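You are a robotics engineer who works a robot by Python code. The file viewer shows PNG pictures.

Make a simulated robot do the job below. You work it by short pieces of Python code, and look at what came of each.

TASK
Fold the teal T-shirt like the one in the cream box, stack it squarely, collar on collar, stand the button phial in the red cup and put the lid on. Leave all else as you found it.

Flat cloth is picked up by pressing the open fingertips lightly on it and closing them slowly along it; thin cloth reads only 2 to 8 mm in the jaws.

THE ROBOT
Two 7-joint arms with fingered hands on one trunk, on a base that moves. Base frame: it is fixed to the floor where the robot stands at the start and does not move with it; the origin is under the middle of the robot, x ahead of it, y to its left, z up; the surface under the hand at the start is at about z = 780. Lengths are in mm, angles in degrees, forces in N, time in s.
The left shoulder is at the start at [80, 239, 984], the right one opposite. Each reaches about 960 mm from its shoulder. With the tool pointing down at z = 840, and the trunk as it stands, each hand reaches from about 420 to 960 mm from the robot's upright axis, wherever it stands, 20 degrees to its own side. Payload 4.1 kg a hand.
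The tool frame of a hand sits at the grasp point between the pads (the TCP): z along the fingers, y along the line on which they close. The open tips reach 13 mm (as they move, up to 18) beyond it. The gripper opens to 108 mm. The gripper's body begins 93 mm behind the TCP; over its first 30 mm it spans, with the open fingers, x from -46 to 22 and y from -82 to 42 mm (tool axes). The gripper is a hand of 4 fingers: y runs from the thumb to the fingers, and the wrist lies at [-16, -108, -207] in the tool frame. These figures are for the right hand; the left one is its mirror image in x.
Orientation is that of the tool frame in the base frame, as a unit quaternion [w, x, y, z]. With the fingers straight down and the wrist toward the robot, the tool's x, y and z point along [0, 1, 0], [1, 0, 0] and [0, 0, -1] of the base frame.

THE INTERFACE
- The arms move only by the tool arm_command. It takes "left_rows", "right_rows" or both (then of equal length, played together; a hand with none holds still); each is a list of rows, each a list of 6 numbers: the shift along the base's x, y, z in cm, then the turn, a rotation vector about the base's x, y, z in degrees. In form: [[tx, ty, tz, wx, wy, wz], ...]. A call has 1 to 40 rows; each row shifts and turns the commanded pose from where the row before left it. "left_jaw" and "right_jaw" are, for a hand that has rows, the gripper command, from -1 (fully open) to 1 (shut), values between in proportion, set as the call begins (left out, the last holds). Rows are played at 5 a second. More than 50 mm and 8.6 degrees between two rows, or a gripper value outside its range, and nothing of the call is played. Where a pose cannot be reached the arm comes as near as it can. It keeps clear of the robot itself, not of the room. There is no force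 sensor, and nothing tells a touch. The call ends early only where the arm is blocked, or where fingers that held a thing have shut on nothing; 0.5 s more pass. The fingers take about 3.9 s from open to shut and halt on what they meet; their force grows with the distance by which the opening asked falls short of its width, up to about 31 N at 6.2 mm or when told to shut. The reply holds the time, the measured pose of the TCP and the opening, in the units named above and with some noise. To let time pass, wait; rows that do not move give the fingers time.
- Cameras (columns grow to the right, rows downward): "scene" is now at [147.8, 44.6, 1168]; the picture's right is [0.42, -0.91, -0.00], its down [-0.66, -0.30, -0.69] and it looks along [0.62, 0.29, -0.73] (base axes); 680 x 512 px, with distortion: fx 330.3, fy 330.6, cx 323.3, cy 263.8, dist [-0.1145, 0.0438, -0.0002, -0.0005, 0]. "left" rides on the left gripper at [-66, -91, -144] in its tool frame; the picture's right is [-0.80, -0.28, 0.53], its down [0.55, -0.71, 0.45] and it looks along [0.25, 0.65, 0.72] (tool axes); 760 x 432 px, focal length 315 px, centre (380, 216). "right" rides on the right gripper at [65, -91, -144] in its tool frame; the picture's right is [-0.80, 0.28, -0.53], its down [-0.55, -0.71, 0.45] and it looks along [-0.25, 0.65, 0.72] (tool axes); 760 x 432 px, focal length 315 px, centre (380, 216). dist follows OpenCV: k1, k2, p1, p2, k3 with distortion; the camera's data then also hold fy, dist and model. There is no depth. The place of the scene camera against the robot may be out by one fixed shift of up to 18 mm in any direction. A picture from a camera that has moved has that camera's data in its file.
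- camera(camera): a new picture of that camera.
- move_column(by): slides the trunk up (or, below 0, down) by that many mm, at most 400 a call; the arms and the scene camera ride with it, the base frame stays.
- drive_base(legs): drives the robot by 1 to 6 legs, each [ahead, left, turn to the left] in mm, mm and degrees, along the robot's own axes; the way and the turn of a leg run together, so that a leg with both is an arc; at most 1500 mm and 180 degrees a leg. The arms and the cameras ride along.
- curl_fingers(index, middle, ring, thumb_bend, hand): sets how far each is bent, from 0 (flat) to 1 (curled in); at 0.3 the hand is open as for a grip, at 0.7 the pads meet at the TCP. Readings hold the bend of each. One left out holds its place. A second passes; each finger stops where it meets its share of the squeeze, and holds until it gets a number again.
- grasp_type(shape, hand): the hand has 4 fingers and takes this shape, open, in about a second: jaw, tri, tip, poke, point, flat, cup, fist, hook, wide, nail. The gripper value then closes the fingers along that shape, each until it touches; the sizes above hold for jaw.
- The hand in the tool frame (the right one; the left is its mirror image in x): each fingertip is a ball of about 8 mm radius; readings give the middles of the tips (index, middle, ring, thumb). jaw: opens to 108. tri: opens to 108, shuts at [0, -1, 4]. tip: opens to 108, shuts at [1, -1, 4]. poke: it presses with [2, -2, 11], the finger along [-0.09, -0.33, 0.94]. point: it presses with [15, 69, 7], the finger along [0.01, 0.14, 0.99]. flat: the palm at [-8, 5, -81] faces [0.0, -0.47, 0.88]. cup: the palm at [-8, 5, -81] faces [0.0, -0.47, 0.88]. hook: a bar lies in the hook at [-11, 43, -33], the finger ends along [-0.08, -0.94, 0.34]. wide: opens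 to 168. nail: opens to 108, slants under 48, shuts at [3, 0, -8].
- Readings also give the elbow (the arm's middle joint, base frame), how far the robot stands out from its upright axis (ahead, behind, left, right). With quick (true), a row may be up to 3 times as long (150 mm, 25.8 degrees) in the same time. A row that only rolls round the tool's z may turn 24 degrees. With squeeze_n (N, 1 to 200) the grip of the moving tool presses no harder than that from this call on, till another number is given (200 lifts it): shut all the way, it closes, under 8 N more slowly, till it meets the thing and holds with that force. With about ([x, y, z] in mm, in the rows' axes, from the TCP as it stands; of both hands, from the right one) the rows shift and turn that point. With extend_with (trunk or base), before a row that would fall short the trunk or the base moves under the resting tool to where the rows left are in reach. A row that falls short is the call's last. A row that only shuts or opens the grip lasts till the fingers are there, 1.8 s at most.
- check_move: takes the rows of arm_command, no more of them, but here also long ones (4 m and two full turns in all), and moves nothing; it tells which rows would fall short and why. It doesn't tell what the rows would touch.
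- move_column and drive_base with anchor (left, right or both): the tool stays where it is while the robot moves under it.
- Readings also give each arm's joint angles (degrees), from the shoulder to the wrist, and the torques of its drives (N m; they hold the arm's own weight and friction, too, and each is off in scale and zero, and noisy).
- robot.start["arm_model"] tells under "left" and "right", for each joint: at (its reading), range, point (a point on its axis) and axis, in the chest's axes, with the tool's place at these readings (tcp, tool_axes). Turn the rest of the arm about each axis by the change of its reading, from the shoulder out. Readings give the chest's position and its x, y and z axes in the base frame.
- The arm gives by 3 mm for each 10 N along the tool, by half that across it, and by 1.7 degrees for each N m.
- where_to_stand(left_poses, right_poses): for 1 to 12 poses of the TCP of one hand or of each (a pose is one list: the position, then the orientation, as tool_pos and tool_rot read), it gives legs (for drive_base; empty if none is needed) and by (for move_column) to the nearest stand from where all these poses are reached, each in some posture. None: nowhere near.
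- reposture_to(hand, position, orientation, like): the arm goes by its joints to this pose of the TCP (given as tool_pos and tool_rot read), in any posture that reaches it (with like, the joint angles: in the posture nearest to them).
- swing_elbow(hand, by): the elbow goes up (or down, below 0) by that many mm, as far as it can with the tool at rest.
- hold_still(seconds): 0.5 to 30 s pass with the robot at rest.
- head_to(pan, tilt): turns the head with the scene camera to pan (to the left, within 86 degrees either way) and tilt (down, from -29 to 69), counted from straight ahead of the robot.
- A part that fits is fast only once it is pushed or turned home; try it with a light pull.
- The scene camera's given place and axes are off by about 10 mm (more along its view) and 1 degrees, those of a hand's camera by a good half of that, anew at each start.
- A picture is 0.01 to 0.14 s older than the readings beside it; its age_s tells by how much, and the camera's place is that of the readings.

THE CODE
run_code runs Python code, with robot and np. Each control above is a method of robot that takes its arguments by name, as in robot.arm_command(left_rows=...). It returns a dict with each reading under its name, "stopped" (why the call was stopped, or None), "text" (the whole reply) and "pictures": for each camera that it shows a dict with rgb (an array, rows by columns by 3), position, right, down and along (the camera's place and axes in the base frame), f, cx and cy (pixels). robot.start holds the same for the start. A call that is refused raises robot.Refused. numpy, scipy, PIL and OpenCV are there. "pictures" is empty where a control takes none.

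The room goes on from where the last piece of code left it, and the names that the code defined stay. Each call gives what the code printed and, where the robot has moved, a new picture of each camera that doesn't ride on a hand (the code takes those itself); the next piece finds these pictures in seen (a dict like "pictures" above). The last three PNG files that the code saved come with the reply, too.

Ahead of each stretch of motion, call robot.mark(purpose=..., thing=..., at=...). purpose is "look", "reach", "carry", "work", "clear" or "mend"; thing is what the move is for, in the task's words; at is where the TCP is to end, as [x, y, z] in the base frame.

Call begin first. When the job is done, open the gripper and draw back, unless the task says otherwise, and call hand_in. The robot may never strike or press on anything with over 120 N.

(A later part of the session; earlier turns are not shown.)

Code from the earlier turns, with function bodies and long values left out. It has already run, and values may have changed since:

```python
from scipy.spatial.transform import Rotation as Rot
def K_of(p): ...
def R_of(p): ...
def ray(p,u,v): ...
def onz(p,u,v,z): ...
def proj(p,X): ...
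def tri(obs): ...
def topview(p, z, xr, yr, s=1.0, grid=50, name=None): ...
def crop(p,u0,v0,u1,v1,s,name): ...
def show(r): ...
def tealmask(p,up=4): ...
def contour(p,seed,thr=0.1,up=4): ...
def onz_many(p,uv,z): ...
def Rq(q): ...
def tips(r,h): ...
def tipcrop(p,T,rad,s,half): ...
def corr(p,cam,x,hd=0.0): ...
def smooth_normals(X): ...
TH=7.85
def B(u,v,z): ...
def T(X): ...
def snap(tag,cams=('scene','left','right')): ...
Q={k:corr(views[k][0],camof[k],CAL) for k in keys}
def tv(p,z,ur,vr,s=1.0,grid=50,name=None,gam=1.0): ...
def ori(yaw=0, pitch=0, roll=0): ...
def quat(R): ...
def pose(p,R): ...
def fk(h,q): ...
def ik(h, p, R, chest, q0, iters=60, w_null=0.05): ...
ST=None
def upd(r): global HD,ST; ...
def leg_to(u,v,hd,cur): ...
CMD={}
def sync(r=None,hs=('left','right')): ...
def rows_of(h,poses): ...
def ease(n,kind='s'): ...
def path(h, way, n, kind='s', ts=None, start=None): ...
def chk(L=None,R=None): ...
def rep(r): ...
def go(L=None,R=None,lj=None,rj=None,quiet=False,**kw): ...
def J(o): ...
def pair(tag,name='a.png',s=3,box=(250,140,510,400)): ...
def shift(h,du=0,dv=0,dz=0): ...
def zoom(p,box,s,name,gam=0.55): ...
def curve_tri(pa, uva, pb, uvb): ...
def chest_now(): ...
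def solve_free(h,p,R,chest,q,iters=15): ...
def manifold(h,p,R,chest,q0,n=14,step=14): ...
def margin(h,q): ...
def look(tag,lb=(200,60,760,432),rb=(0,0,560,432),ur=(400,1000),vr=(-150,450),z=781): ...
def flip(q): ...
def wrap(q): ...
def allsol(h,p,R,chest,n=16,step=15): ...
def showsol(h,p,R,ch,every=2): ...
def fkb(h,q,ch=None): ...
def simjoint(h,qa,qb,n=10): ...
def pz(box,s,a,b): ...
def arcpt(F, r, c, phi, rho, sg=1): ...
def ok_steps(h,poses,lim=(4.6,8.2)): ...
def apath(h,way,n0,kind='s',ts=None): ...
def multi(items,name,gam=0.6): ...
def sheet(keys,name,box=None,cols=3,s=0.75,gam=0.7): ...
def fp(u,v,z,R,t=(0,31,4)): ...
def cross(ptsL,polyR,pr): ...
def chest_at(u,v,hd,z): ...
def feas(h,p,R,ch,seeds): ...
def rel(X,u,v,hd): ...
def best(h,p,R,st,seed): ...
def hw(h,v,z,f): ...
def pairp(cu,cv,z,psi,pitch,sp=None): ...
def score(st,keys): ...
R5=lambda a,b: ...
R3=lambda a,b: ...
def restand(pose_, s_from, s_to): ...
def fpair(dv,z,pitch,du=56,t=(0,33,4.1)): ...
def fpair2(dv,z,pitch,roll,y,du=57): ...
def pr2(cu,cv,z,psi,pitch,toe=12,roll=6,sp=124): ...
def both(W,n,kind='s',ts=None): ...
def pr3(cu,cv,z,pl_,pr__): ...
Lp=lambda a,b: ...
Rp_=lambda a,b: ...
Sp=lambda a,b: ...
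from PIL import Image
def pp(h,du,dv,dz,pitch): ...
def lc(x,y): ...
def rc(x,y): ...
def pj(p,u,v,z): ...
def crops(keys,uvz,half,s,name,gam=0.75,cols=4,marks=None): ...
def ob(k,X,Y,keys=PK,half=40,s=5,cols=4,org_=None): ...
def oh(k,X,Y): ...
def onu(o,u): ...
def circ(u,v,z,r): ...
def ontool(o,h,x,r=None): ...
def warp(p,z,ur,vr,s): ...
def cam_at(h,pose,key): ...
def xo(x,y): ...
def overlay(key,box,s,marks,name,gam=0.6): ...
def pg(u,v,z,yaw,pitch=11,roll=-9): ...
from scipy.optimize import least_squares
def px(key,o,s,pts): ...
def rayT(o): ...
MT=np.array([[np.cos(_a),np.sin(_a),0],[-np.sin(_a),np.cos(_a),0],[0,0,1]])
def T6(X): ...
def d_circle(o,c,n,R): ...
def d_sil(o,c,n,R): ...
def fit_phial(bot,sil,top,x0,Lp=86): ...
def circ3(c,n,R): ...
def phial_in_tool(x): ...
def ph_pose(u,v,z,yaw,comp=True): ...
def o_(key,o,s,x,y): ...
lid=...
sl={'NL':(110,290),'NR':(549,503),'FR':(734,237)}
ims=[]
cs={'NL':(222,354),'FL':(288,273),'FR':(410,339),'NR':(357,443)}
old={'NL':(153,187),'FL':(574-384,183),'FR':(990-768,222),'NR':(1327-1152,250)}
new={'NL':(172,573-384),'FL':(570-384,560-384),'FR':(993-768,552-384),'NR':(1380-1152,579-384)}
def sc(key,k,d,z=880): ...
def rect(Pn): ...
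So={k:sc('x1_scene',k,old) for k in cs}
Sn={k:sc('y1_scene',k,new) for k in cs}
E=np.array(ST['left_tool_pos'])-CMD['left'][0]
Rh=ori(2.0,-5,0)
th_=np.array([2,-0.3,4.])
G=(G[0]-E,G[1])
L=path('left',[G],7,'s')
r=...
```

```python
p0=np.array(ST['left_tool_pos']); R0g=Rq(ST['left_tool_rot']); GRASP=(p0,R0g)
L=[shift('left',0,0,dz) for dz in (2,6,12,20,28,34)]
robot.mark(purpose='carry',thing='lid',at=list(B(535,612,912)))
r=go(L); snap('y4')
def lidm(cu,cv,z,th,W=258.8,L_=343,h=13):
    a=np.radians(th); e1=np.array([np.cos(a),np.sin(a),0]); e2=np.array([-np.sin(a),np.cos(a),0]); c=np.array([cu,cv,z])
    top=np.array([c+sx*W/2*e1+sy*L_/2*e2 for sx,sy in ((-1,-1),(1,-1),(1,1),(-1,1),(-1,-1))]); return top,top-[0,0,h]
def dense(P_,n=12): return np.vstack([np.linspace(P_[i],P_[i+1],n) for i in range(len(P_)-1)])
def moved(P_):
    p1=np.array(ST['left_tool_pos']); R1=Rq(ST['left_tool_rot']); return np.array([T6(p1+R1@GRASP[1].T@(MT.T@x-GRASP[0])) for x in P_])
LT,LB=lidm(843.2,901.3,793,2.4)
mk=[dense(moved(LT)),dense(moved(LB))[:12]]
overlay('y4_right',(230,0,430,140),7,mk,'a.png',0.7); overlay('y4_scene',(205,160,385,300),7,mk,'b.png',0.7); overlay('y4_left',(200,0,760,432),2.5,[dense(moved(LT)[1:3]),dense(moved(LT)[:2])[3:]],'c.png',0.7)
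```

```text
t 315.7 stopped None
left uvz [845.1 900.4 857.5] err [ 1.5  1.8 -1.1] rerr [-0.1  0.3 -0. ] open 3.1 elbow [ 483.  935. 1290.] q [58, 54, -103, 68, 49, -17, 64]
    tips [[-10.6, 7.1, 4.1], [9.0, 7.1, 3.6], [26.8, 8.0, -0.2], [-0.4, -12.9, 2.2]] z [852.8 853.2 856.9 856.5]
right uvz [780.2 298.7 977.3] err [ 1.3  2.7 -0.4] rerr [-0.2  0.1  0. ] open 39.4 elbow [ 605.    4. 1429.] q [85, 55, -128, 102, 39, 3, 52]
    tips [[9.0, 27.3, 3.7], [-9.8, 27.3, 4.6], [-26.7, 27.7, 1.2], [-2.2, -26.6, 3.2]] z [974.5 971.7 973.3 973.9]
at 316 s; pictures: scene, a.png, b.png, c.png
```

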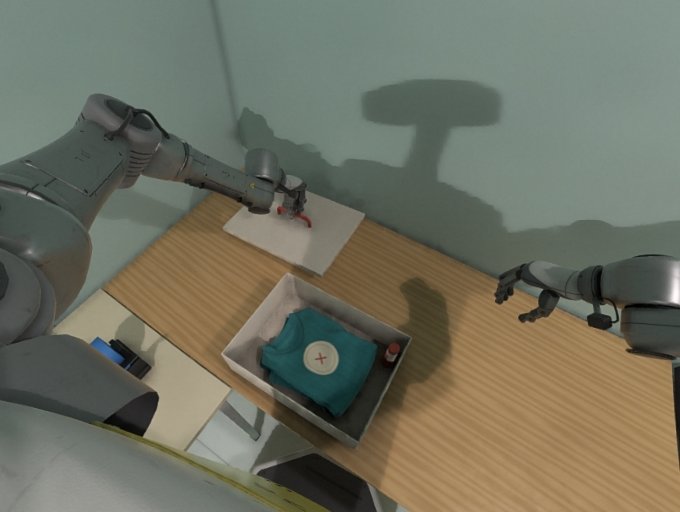

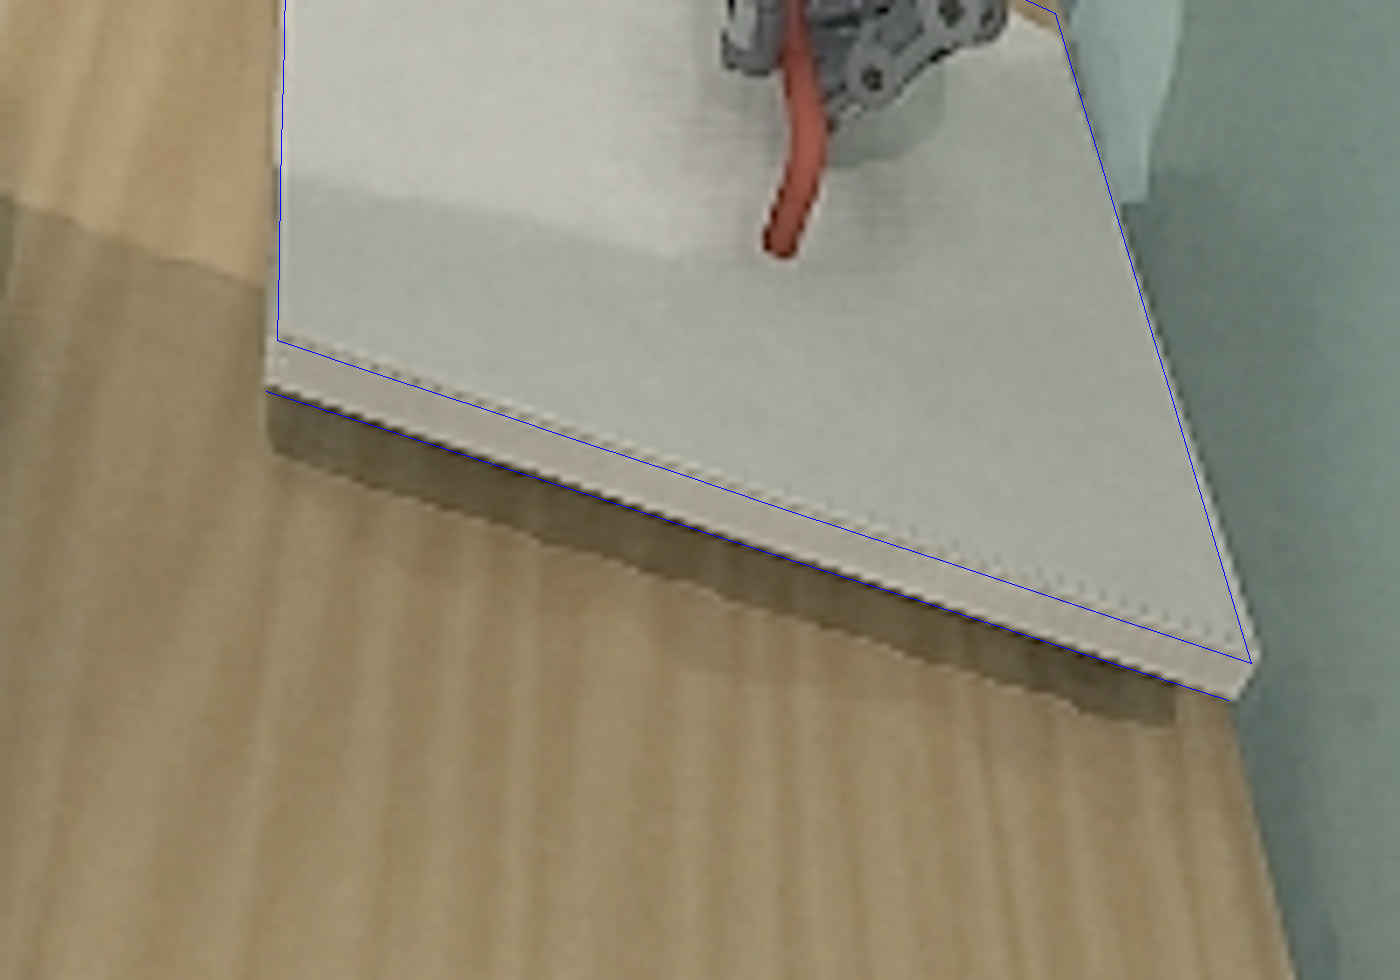

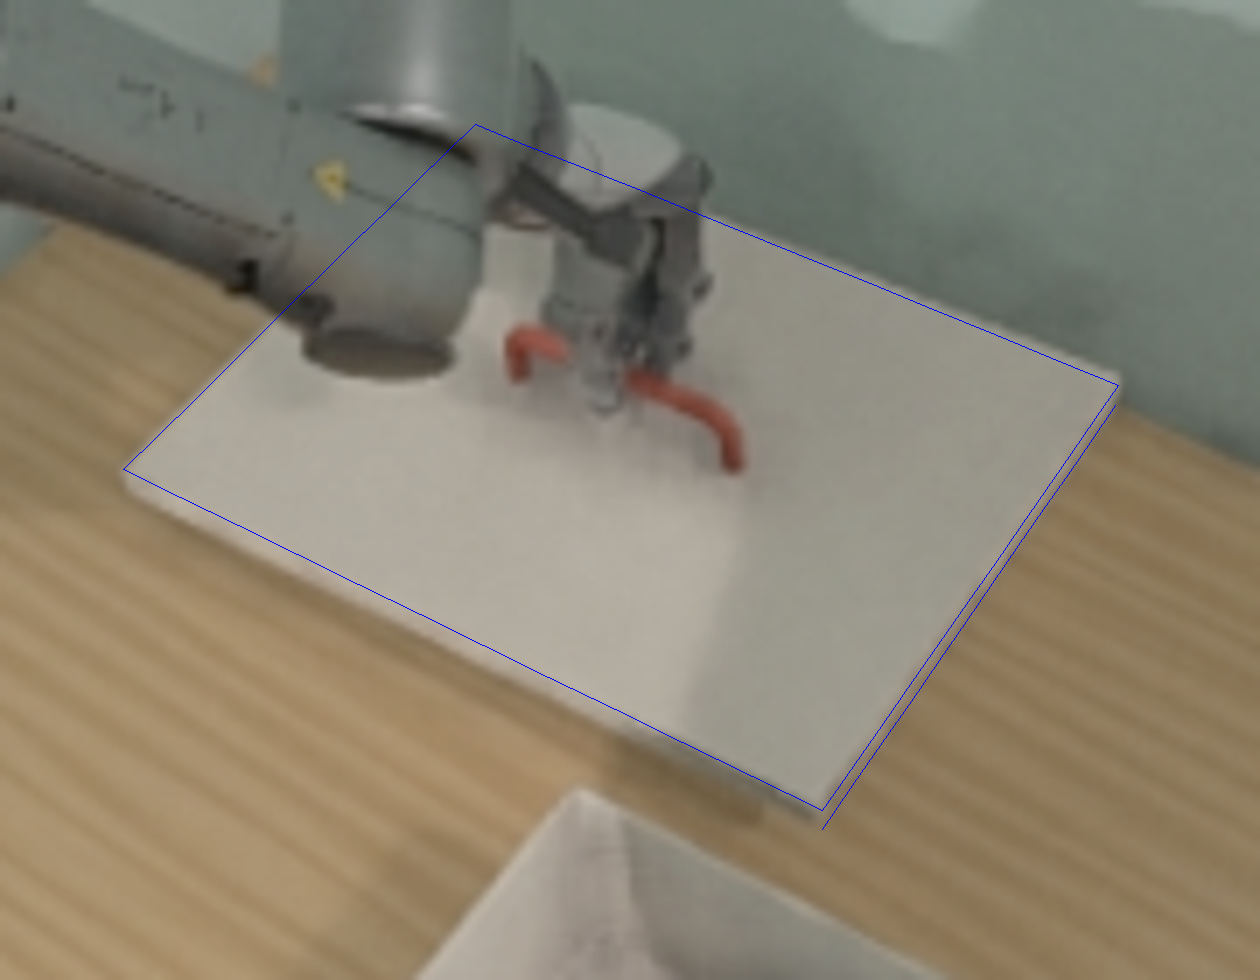

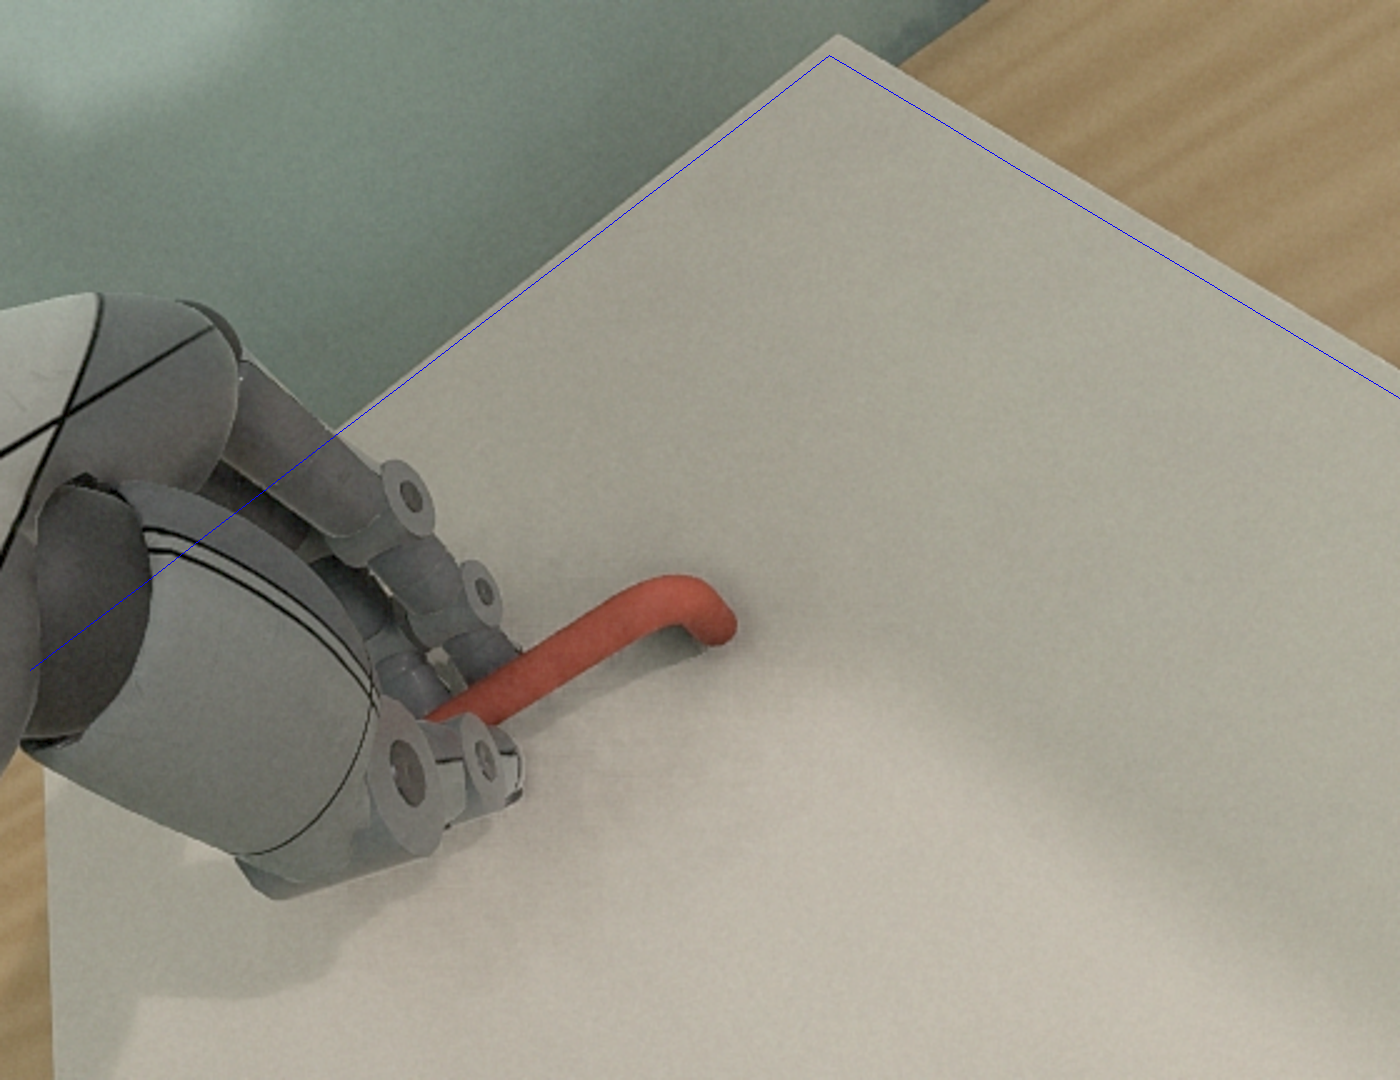

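```python
def Rz_(d): return Rot.from_euler('z',d,degrees=True).as_matrix()
LID=(GRASP[1].T@(B(843.2,901.3,793)-GRASP[0]),GRASP[1].T@Rz_(TH+2.4))   # lid's top centre and axes in the tool
def lid_pose(u,v,z,th,E_=None):
    R_=Rz_(TH+th)@LID[1].T; return (B(u,v,z)-R_@LID[0]-(E if E_ is None else E_),R_)
E=B(1,1.5,-1)
W=[lid_pose(838,893,885,2.3),lid_pose(810,866,926,2.2),lid_pose(670,738,932,1.6),lid_pose(560,637,928,1.1),lid_pose(533.7,613.7,918,1.0)]
L=apath('left',W,22,'s'); print(len(L)); c=chk(L)
print([T(p_[0]+p_[1]@LID[0]).round().tolist() for p_ in L])
if 'every row' in c['text']:
    r=go(L); snap('y5'); print(r['chest position'],r['trunk travel left (down, up)'])
    BT,BB=lidm(533.7,613.7,880,1.0,247.5,331.5,100)
    mk=[dense(moved(LT)),dense(moved(LB))[:24],dense(BT)[:24],dense(BB)[:24]]
    overlay('y5_right',(0,0,300,240),4.5,mk,'a.png',0.7); overlay('y5_scene',(195,245,435,470),5,[dense(moved(LT)),dense(BB)],'b.png',0.7); overlay('y5_left',(200,0,760,432),2.5,[dense(moved(LT)[1:3]),dense(moved(LT)[:2])[3:]],'c.png',0.7)
```

```text
22
left_rows 22 max step 3.32 0.11
every row is in reach
left fingertips at the last pose, as now bent (base frame): [[455.0, 670.0, 943.0], [453.0, 690.0, 943.0], [451.0, 708.0, 947.0], [434.0, 678.0, 946.0]]
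[[842.0, 899.0, 838.0], [841.0, 898.0, 851.0], [840.0, 896.0, 866.0], [838.0, 892.0, 883.0], [832.0, 886.0, 902.0], [818.0, 873.0, 922.0], [802.0, 858.0, 928.0], [784.0, 841.0, 929.0], [763.0, 822.0, 931.0], [739.0, 800.0, 932.0], [715.0, 778.0, 933.0], [690.0, 756.0, 933.0], [667.0, 735.0, 933.0], [645.0, 715.0, 933.0], [624.0, 695.0, 932.0], [605.0, 677.0, 932.0], [587.0, 661.0, 931.0], [572.0, 647.0, 930.0], [558.0, 635.0, 929.0], [547.0, 625.0, 926.0], [539.0, 618.0, 922.0], [533.0, 612.0, 919.0]]
t 321.4 stopped None
left uvz [536.6 613.1 947.8] err [ 1.8  1.8 -1.1] rerr [-0.2  0.3  0.3] open 0.0 elbow [ 426.  958. 1241.] q [45, 56, -102, 140, 1, -83, 106]
    tips [[-7.9, 3.5, 3.5], [9.6, -0.9, 1.3], [26.8, 0.9, -2.3], [-1.3, -4.0, 0.5]] z [944.  946.5 949.9 947.7]
right uvz [780.1 298.2 977.1] err [ 1.2  2.3 -0.6] rerr [-0.2  0.1  0. ] open 39.4 elbow [ 605.    5. 1429.] q [85, 55, -128, 102, 39, 4, 52]
    tips [[9.0, 27.3, 3.7], [-9.8, 27.3, 4.6], [-26.7, 27.7, 1.2], [-2.2, -26.6, 3.2]] z [974.3 971.5 973.1 973.7]
[109.9, 443.0, 1391.0] [-899.0, 41.0]
at 321 s; pictures: scene, a.png, b.png, c.png
```

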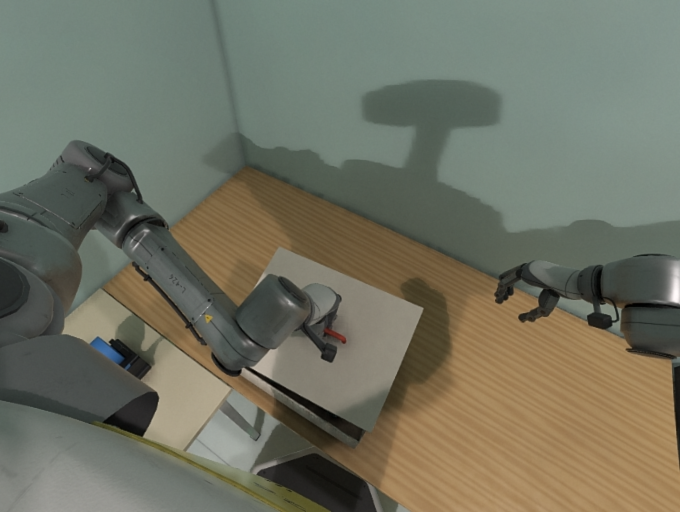

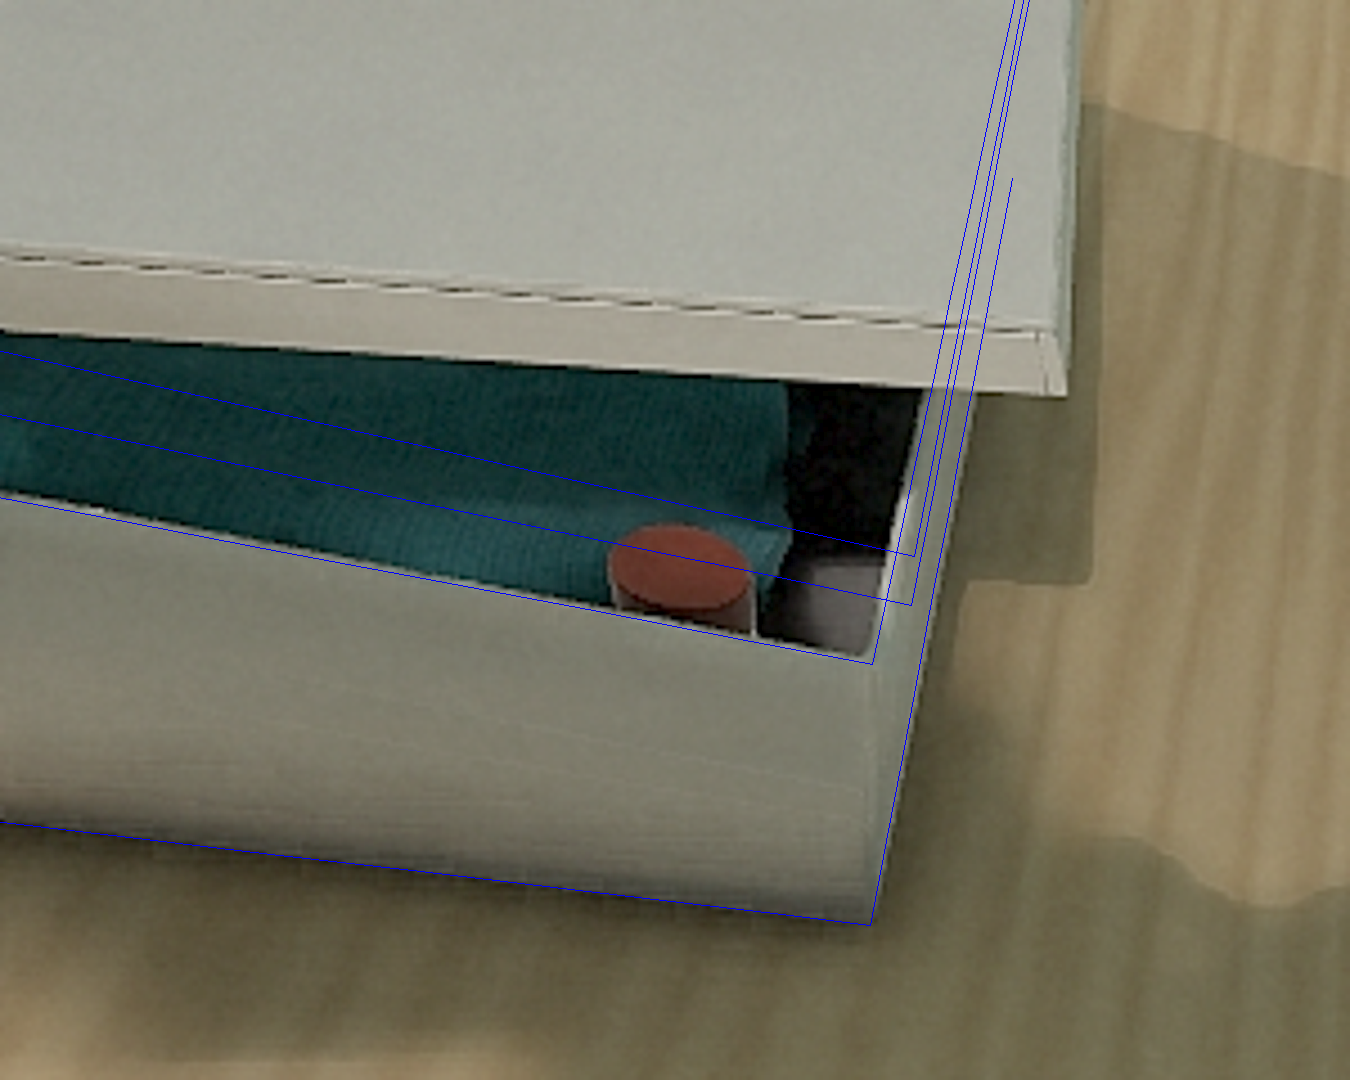

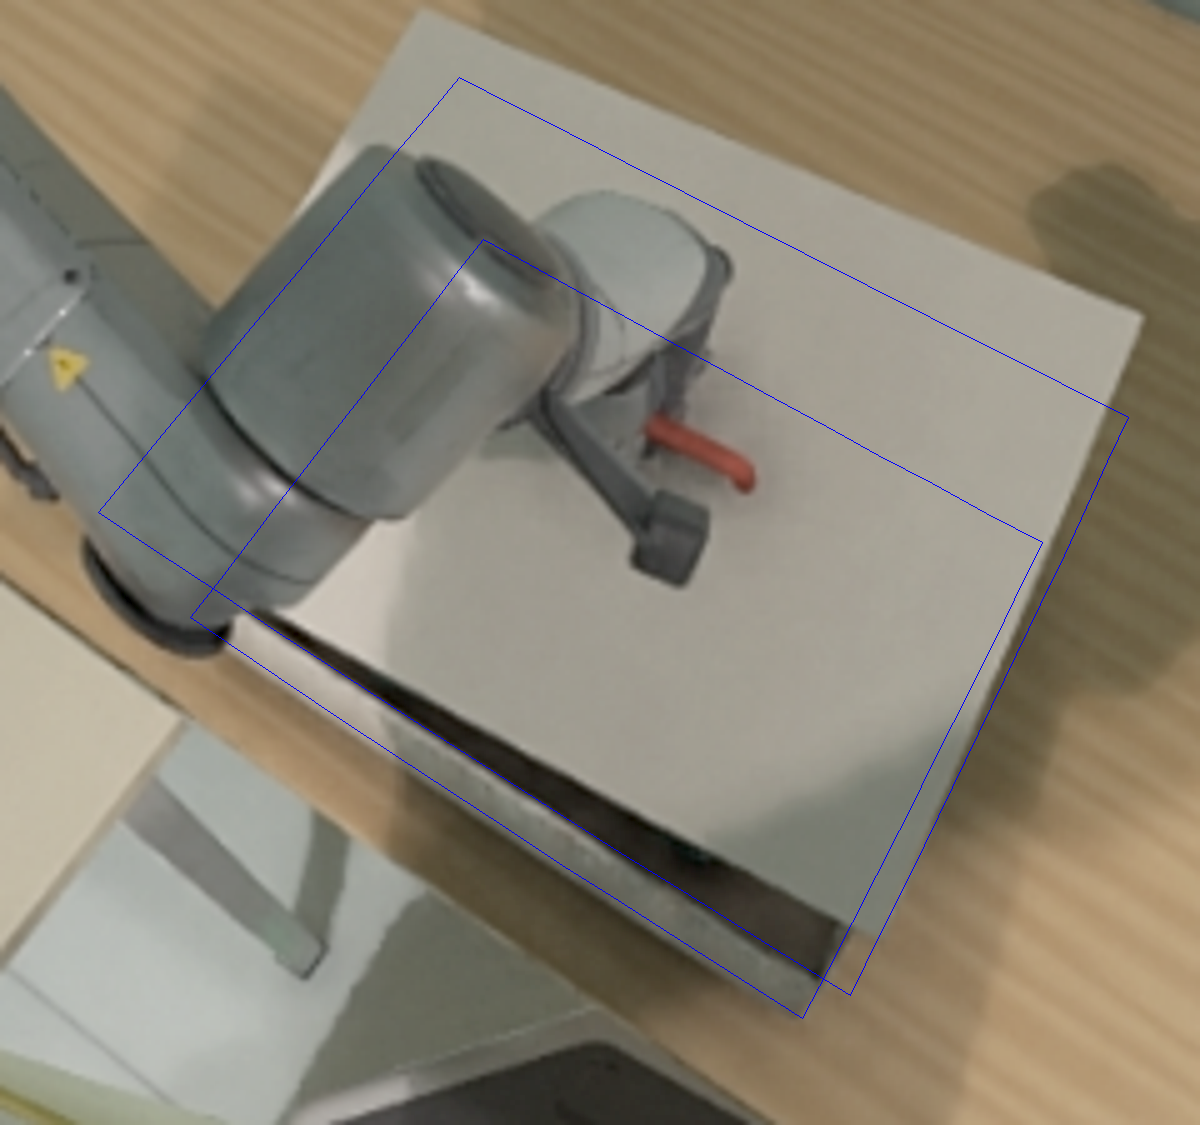

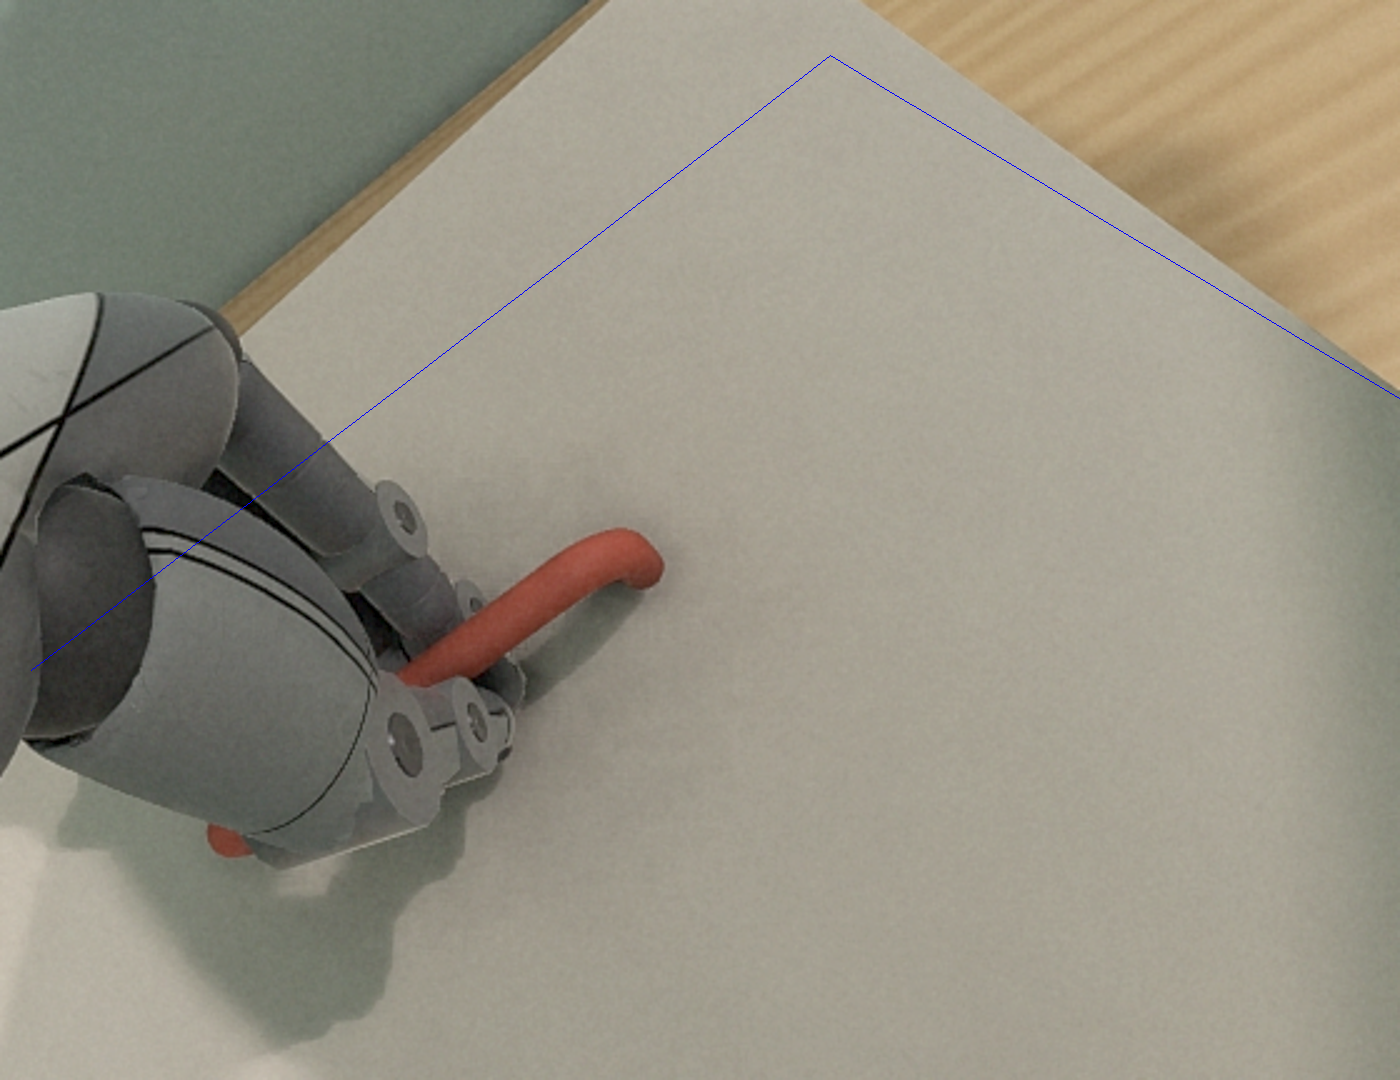

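```python
SB=np.array([1.5,-3.0,0])
def rayC(o):
    a,w=rayT(o)
    if o[0].get('dist',None) is not None: a=a+SB
    return a,w
WL,LL,HL=259.,343.,13.
def LP(x):
    R_=Rot.from_euler('zyx',x[3:6],degrees=True).as_matrix(); return x[:3],R_
EDG={'far':((1,-1),(1,1)),'near':((-1,-1),(-1,1)),'right':((-1,-1),(1,-1)),'left':((-1,1),(1,1))}
def lid_res(x,edges,points,Wd=WL,Ld=LL):
    c,R_=LP(x); out=[]
    for name,dz,obs in edges:
        (a1,b1),(a2,b2)=EDG[name]; P1=c+R_@np.array([a1*Wd/2,b1*Ld/2,dz]); P2=c+R_@np.array([a2*Wd/2,b2*Ld/2,dz]); d=(P2-P1)/np.linalg.norm(P2-P1)
        for o in obs:
            a,w=rayC(o); m=np.cross(w,d); m/=np.linalg.norm(m); wt=0.6 if o[0].get('dist',None) is not None else 1; out.append(wt*(P1-a)@m)
    for loc,o in points:
        a,w=rayC(o); X=c+R_@np.array(loc,float); e=(X-a)-w*((X-a)@w); out+=list(e*0.6)
    return np.array(out)
def fit_lid(edges,points,x0):
    s=least_squares(lid_res,x0,args=(edges,points),loss='soft_l1'); return s.x,s.fun.round(1)
sR=lambda pts:px('y5_right',(0,0),4.5,pts); sS=lambda pts:px('y5_scene',(195,245),5,pts); sL=lambda pts:px('y5_left',(200,0),2.5,pts)
edges=[('right',-13,sR([(5,333),(500,363),(1060,396)])),('right',-3,sR([(20,258),(520,295),(1030,331)])),('far',-13,sR([(1069,380),(1077,200),(1085,10)])),
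 ('far',0,sS([(425,9),(800,167),(1140,315)])),('right',0,sS([(1142,320),(1030,590),(877,935)])),('near',0,sS([(260,605),(560,768),(835,918)])),('left',0,sS([(418,10),(310,198)])),
 ('far',0,sL([(240,337),(425,168),(606,1)])),('right',0,sL([(863,1),(1130,194),(1398,389)]))]
x,res=fit_lid(edges,[],[540,615,930,3,-6,0]); print(x.round(1),res)
c,R_=LP(x)
def lid_pts(c,R_,dz): return np.array([c+R_@np.array([a*WL/2,b*LL/2,dz]) for a,b in ((-1,-1),(1,-1),(1,1),(-1,1),(-1,-1))])
print('skirt corners NR FR FL NL',lid_pts(c,R_,-13)[:4].round(1))
p0=np.array(ST['left_tool_pos']); Rt=Rq(ST['left_tool_rot'])
print('bar in tool',[ (Rt.T@(MT.T@(c+R_@np.array([0,s_,31]))-p0)).round(1) for s_ in (-12,0,10,28)])
bar=np.array([c+R_@np.array(q) for q in [(0,-55,0),(0,-55,20),(0,-44,31),(0,44,31),(0,55,20),(0,55,0)]])
overlay('y5_left',(200,0,760,432),2.5,[dense(lid_pts(c,R_,0)[1:3]),dense(lid_pts(c,R_,0)[:2])[3:],bar],'c.png',0.7)
overlay('y5_right',(0,0,300,240),4.5,[dense(lid_pts(c,R_,0))[3:24],dense(lid_pts(c,R_,-13))[3:24]],'a.png',0.7)
overlay('y5_scene',(195,245,435,470),5,[dense(lid_pts(c,R_,0))-SB,bar-SB,dense(BT)-SB],'b.png',0.7)
```

```text
[546.8 618.5 933.6   4.7 -13.8   0.5] [-0.7 -0.9 -1.1  1.5  1.1  1.   0.1 -0.3 -0.6 -0.2 -0.7 -0.1 -0.8 -0.7
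  0.1  1.   0.2  0.6  0.9 -0.2  0.3  0.3 -0.1  0.1  0.1  0.2]
skirt corners NR FR FL NL [[438.1 437.3 892. ]
 [688.8 457.9 953.9]
 [661.7 799.8 950. ]
 [411.1 779.3 888.1]]
bar in tool [array([ -6.9,   2.1, -16.3]), array([  5. ,   1.3, -16.2]), array([ 15. ,   0.7, -16. ]), array([ 33. ,  -0.4, -15.8])]
at 321 s; pictures: c.png, a.png, b.png
```

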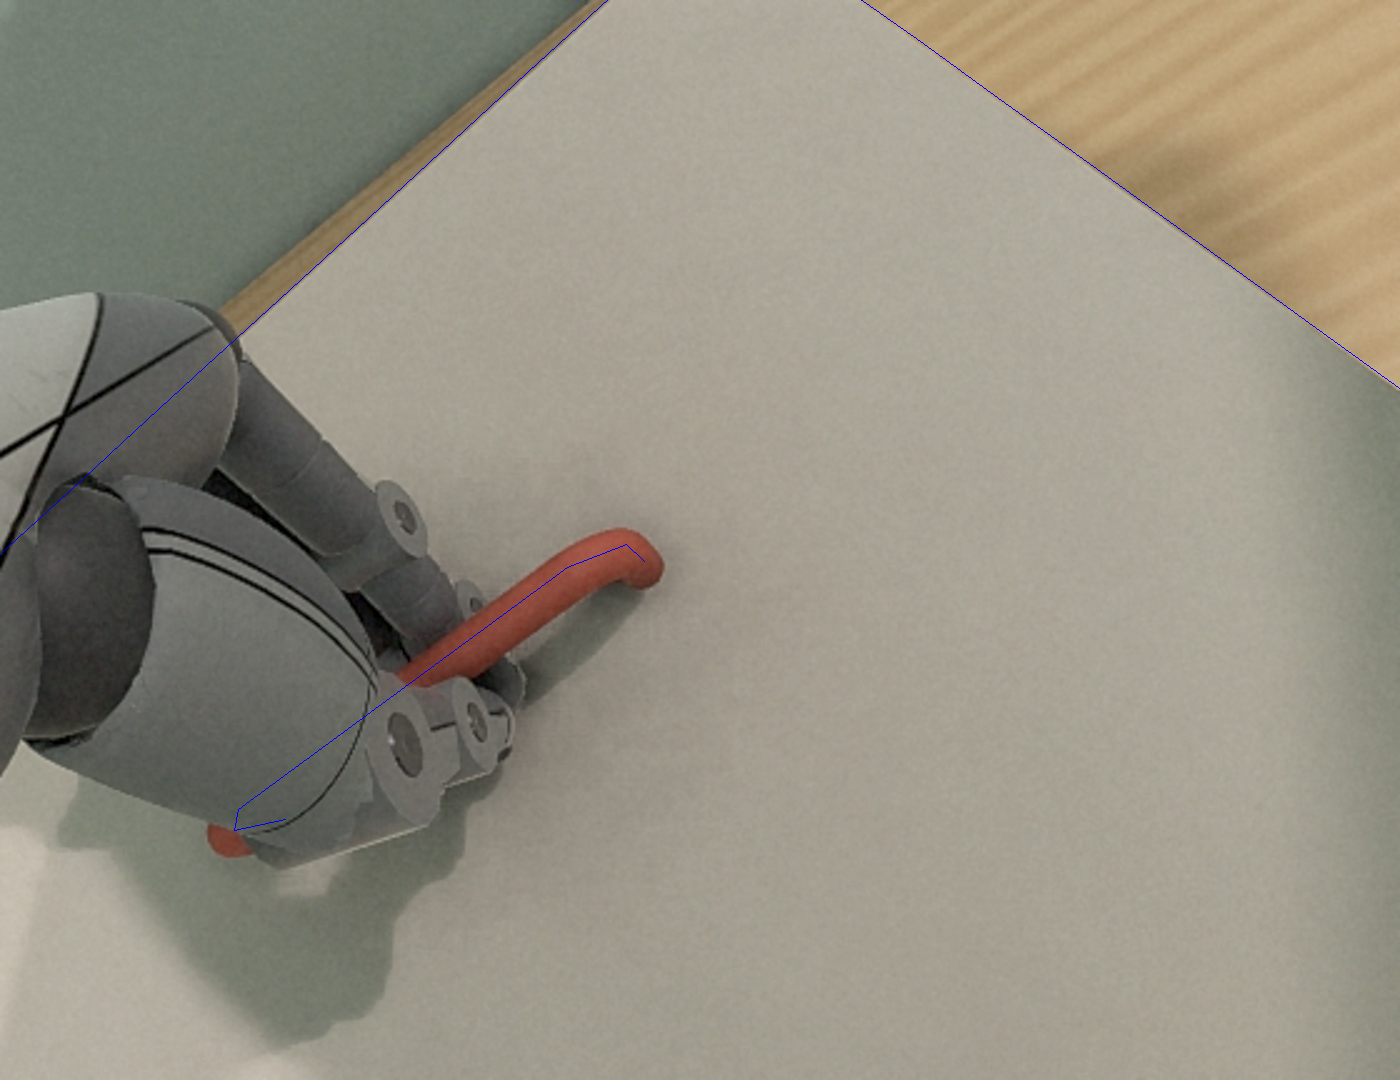

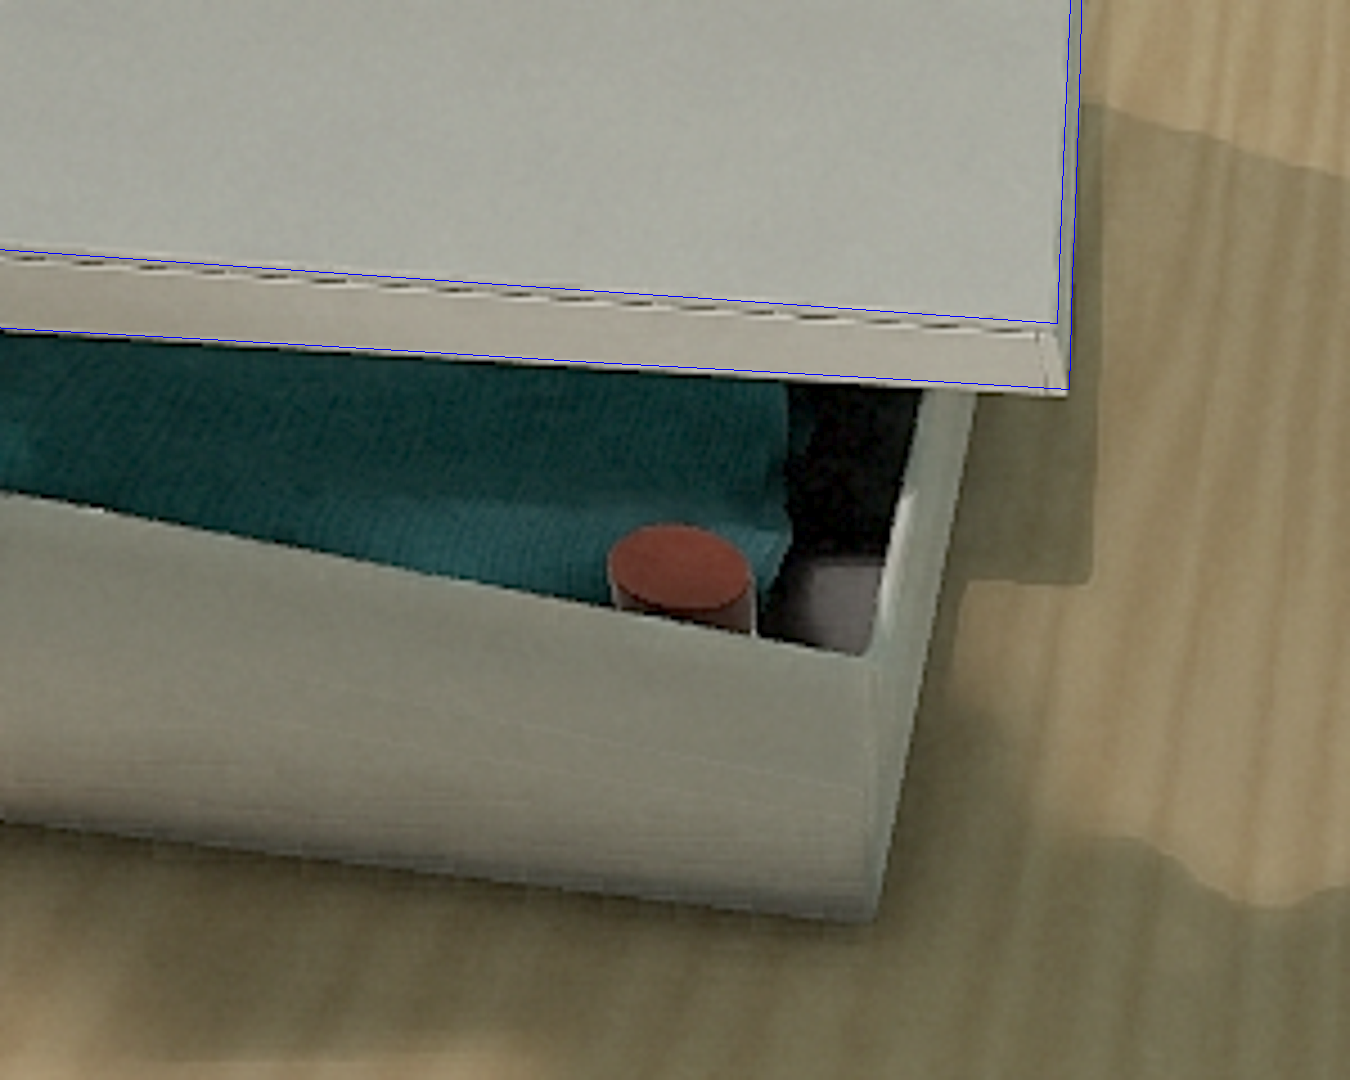

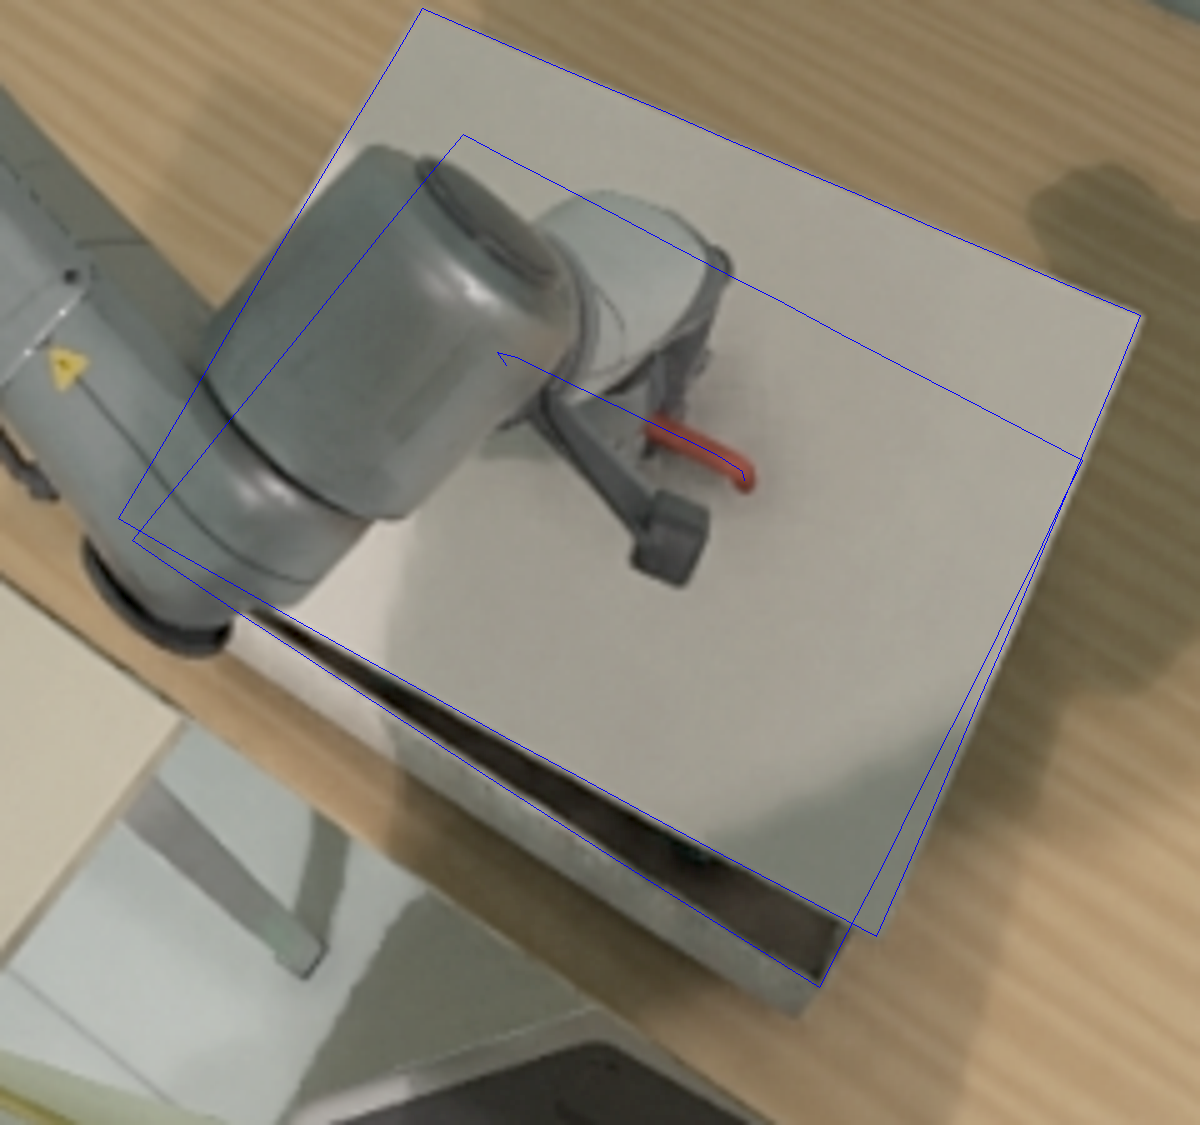

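```python
def lid_in_tool(x):
    c,R_=LP(x); p0=np.array(ST['left_tool_pos']); Rt=Rq(ST['left_tool_rot']); return (Rt.T@(MT.T@c-p0),Rt.T@MT.T@R_)
LID=lid_in_tool(x); E=np.array(ST['left_tool_pos'])-CMD['left'][0]
Rerr=Rq(ST['left_tool_rot'])@CMD['left'][1].T
def lid_pose(u,v,z,th,ty=0,tx=0):
    R_=MT.T@Rot.from_euler('zyx',[th,ty,tx],degrees=True).as_matrix()@LID[1].T; return (B(u,v,z)-R_@LID[0]-E,Rerr.T@R_)
s_=ease(12,'s'); L=[]
for a in s_:
    L.append(lid_pose(x[0]+(533.7-x[0])*a,x[1]+(613.7-x[1])*a,x[2]+(906-x[2])*a**1.6,x[3]+(1-x[3])*a,x[4]*(1-a),x[5]*(1-a)))
c=chk(L)
if 'every row' in c['text']:
    robot.mark(purpose='mend',thing='lid',at=list(L[-1][0]))
    r=go(L); snap('y6')
    def lid_now():
        p0=np.array(ST['left_tool_pos']); Rt=Rq(ST['left_tool_rot']); return T6(p0+Rt@LID[0]),MT@Rt@LID[1]
    c,R_=lid_now(); print(c.round(1),Rot.from_matrix(R_).as_euler('zyx',degrees=True).round(1))
    overlay('y6_left',(200,0,760,432),2.5,[dense(lid_pts(c,R_,0)[1:3]),dense(lid_pts(c,R_,0)[:2])[3:]],'c.png',0.7)
    overlay('y6_right',(0,0,300,240),4.5,[dense(lid_pts(c,R_,-14.5))[3:24]],'a.png',0.7)
    overlay('y6_scene',(195,245,435,470),5,[lid_pts(c,R_,0)[i]-SB for i in range(4)],'b.png',0.7)
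```

```text
left_rows 12 max step 0.38 1.65
every row is in reach
left fingertips at the last pose, as now bent (base frame): [[442.0, 667.0, 917.0], [436.0, 685.0, 921.0], [438.0, 702.0, 924.0], [434.0, 673.0, 923.0]]
t 324.3 stopped None
left uvz [527.2 608.3 922. ] err [ 2.2  1.3 -1.4] rerr [-0.1  0.3  0.2] open 0.0 elbow [ 450.  948. 1258.] q [50, 55, -101, 136, 20, -74, 100]
    tips [[-7.9, 3.5, 3.5], [9.6, -0.9, 1.3], [26.9, -0.6, -2.5], [-2.1, -4.1, 2.0]] z [917.6 921.  924.4 921.5]
right uvz [780.2 298.1 977.1] err [ 1.3  2.1 -0.6] rerr [-0.2  0.1  0. ] open 39.4 elbow [ 605.    5. 1429.] q [85, 55, -128, 102, 39, 3, 52]
    tips [[9.0, 27.3, 3.7], [-9.8, 27.3, 4.6], [-26.7, 27.7, 1.2], [-2.2, -26.6, 3.2]] z [974.3 971.5 973.1 973.7]
[534.1 613.2 905.8] [ 1.  -0.1  0.1]
at 324 s; pictures: scene, c.png, a.png, b.png
```

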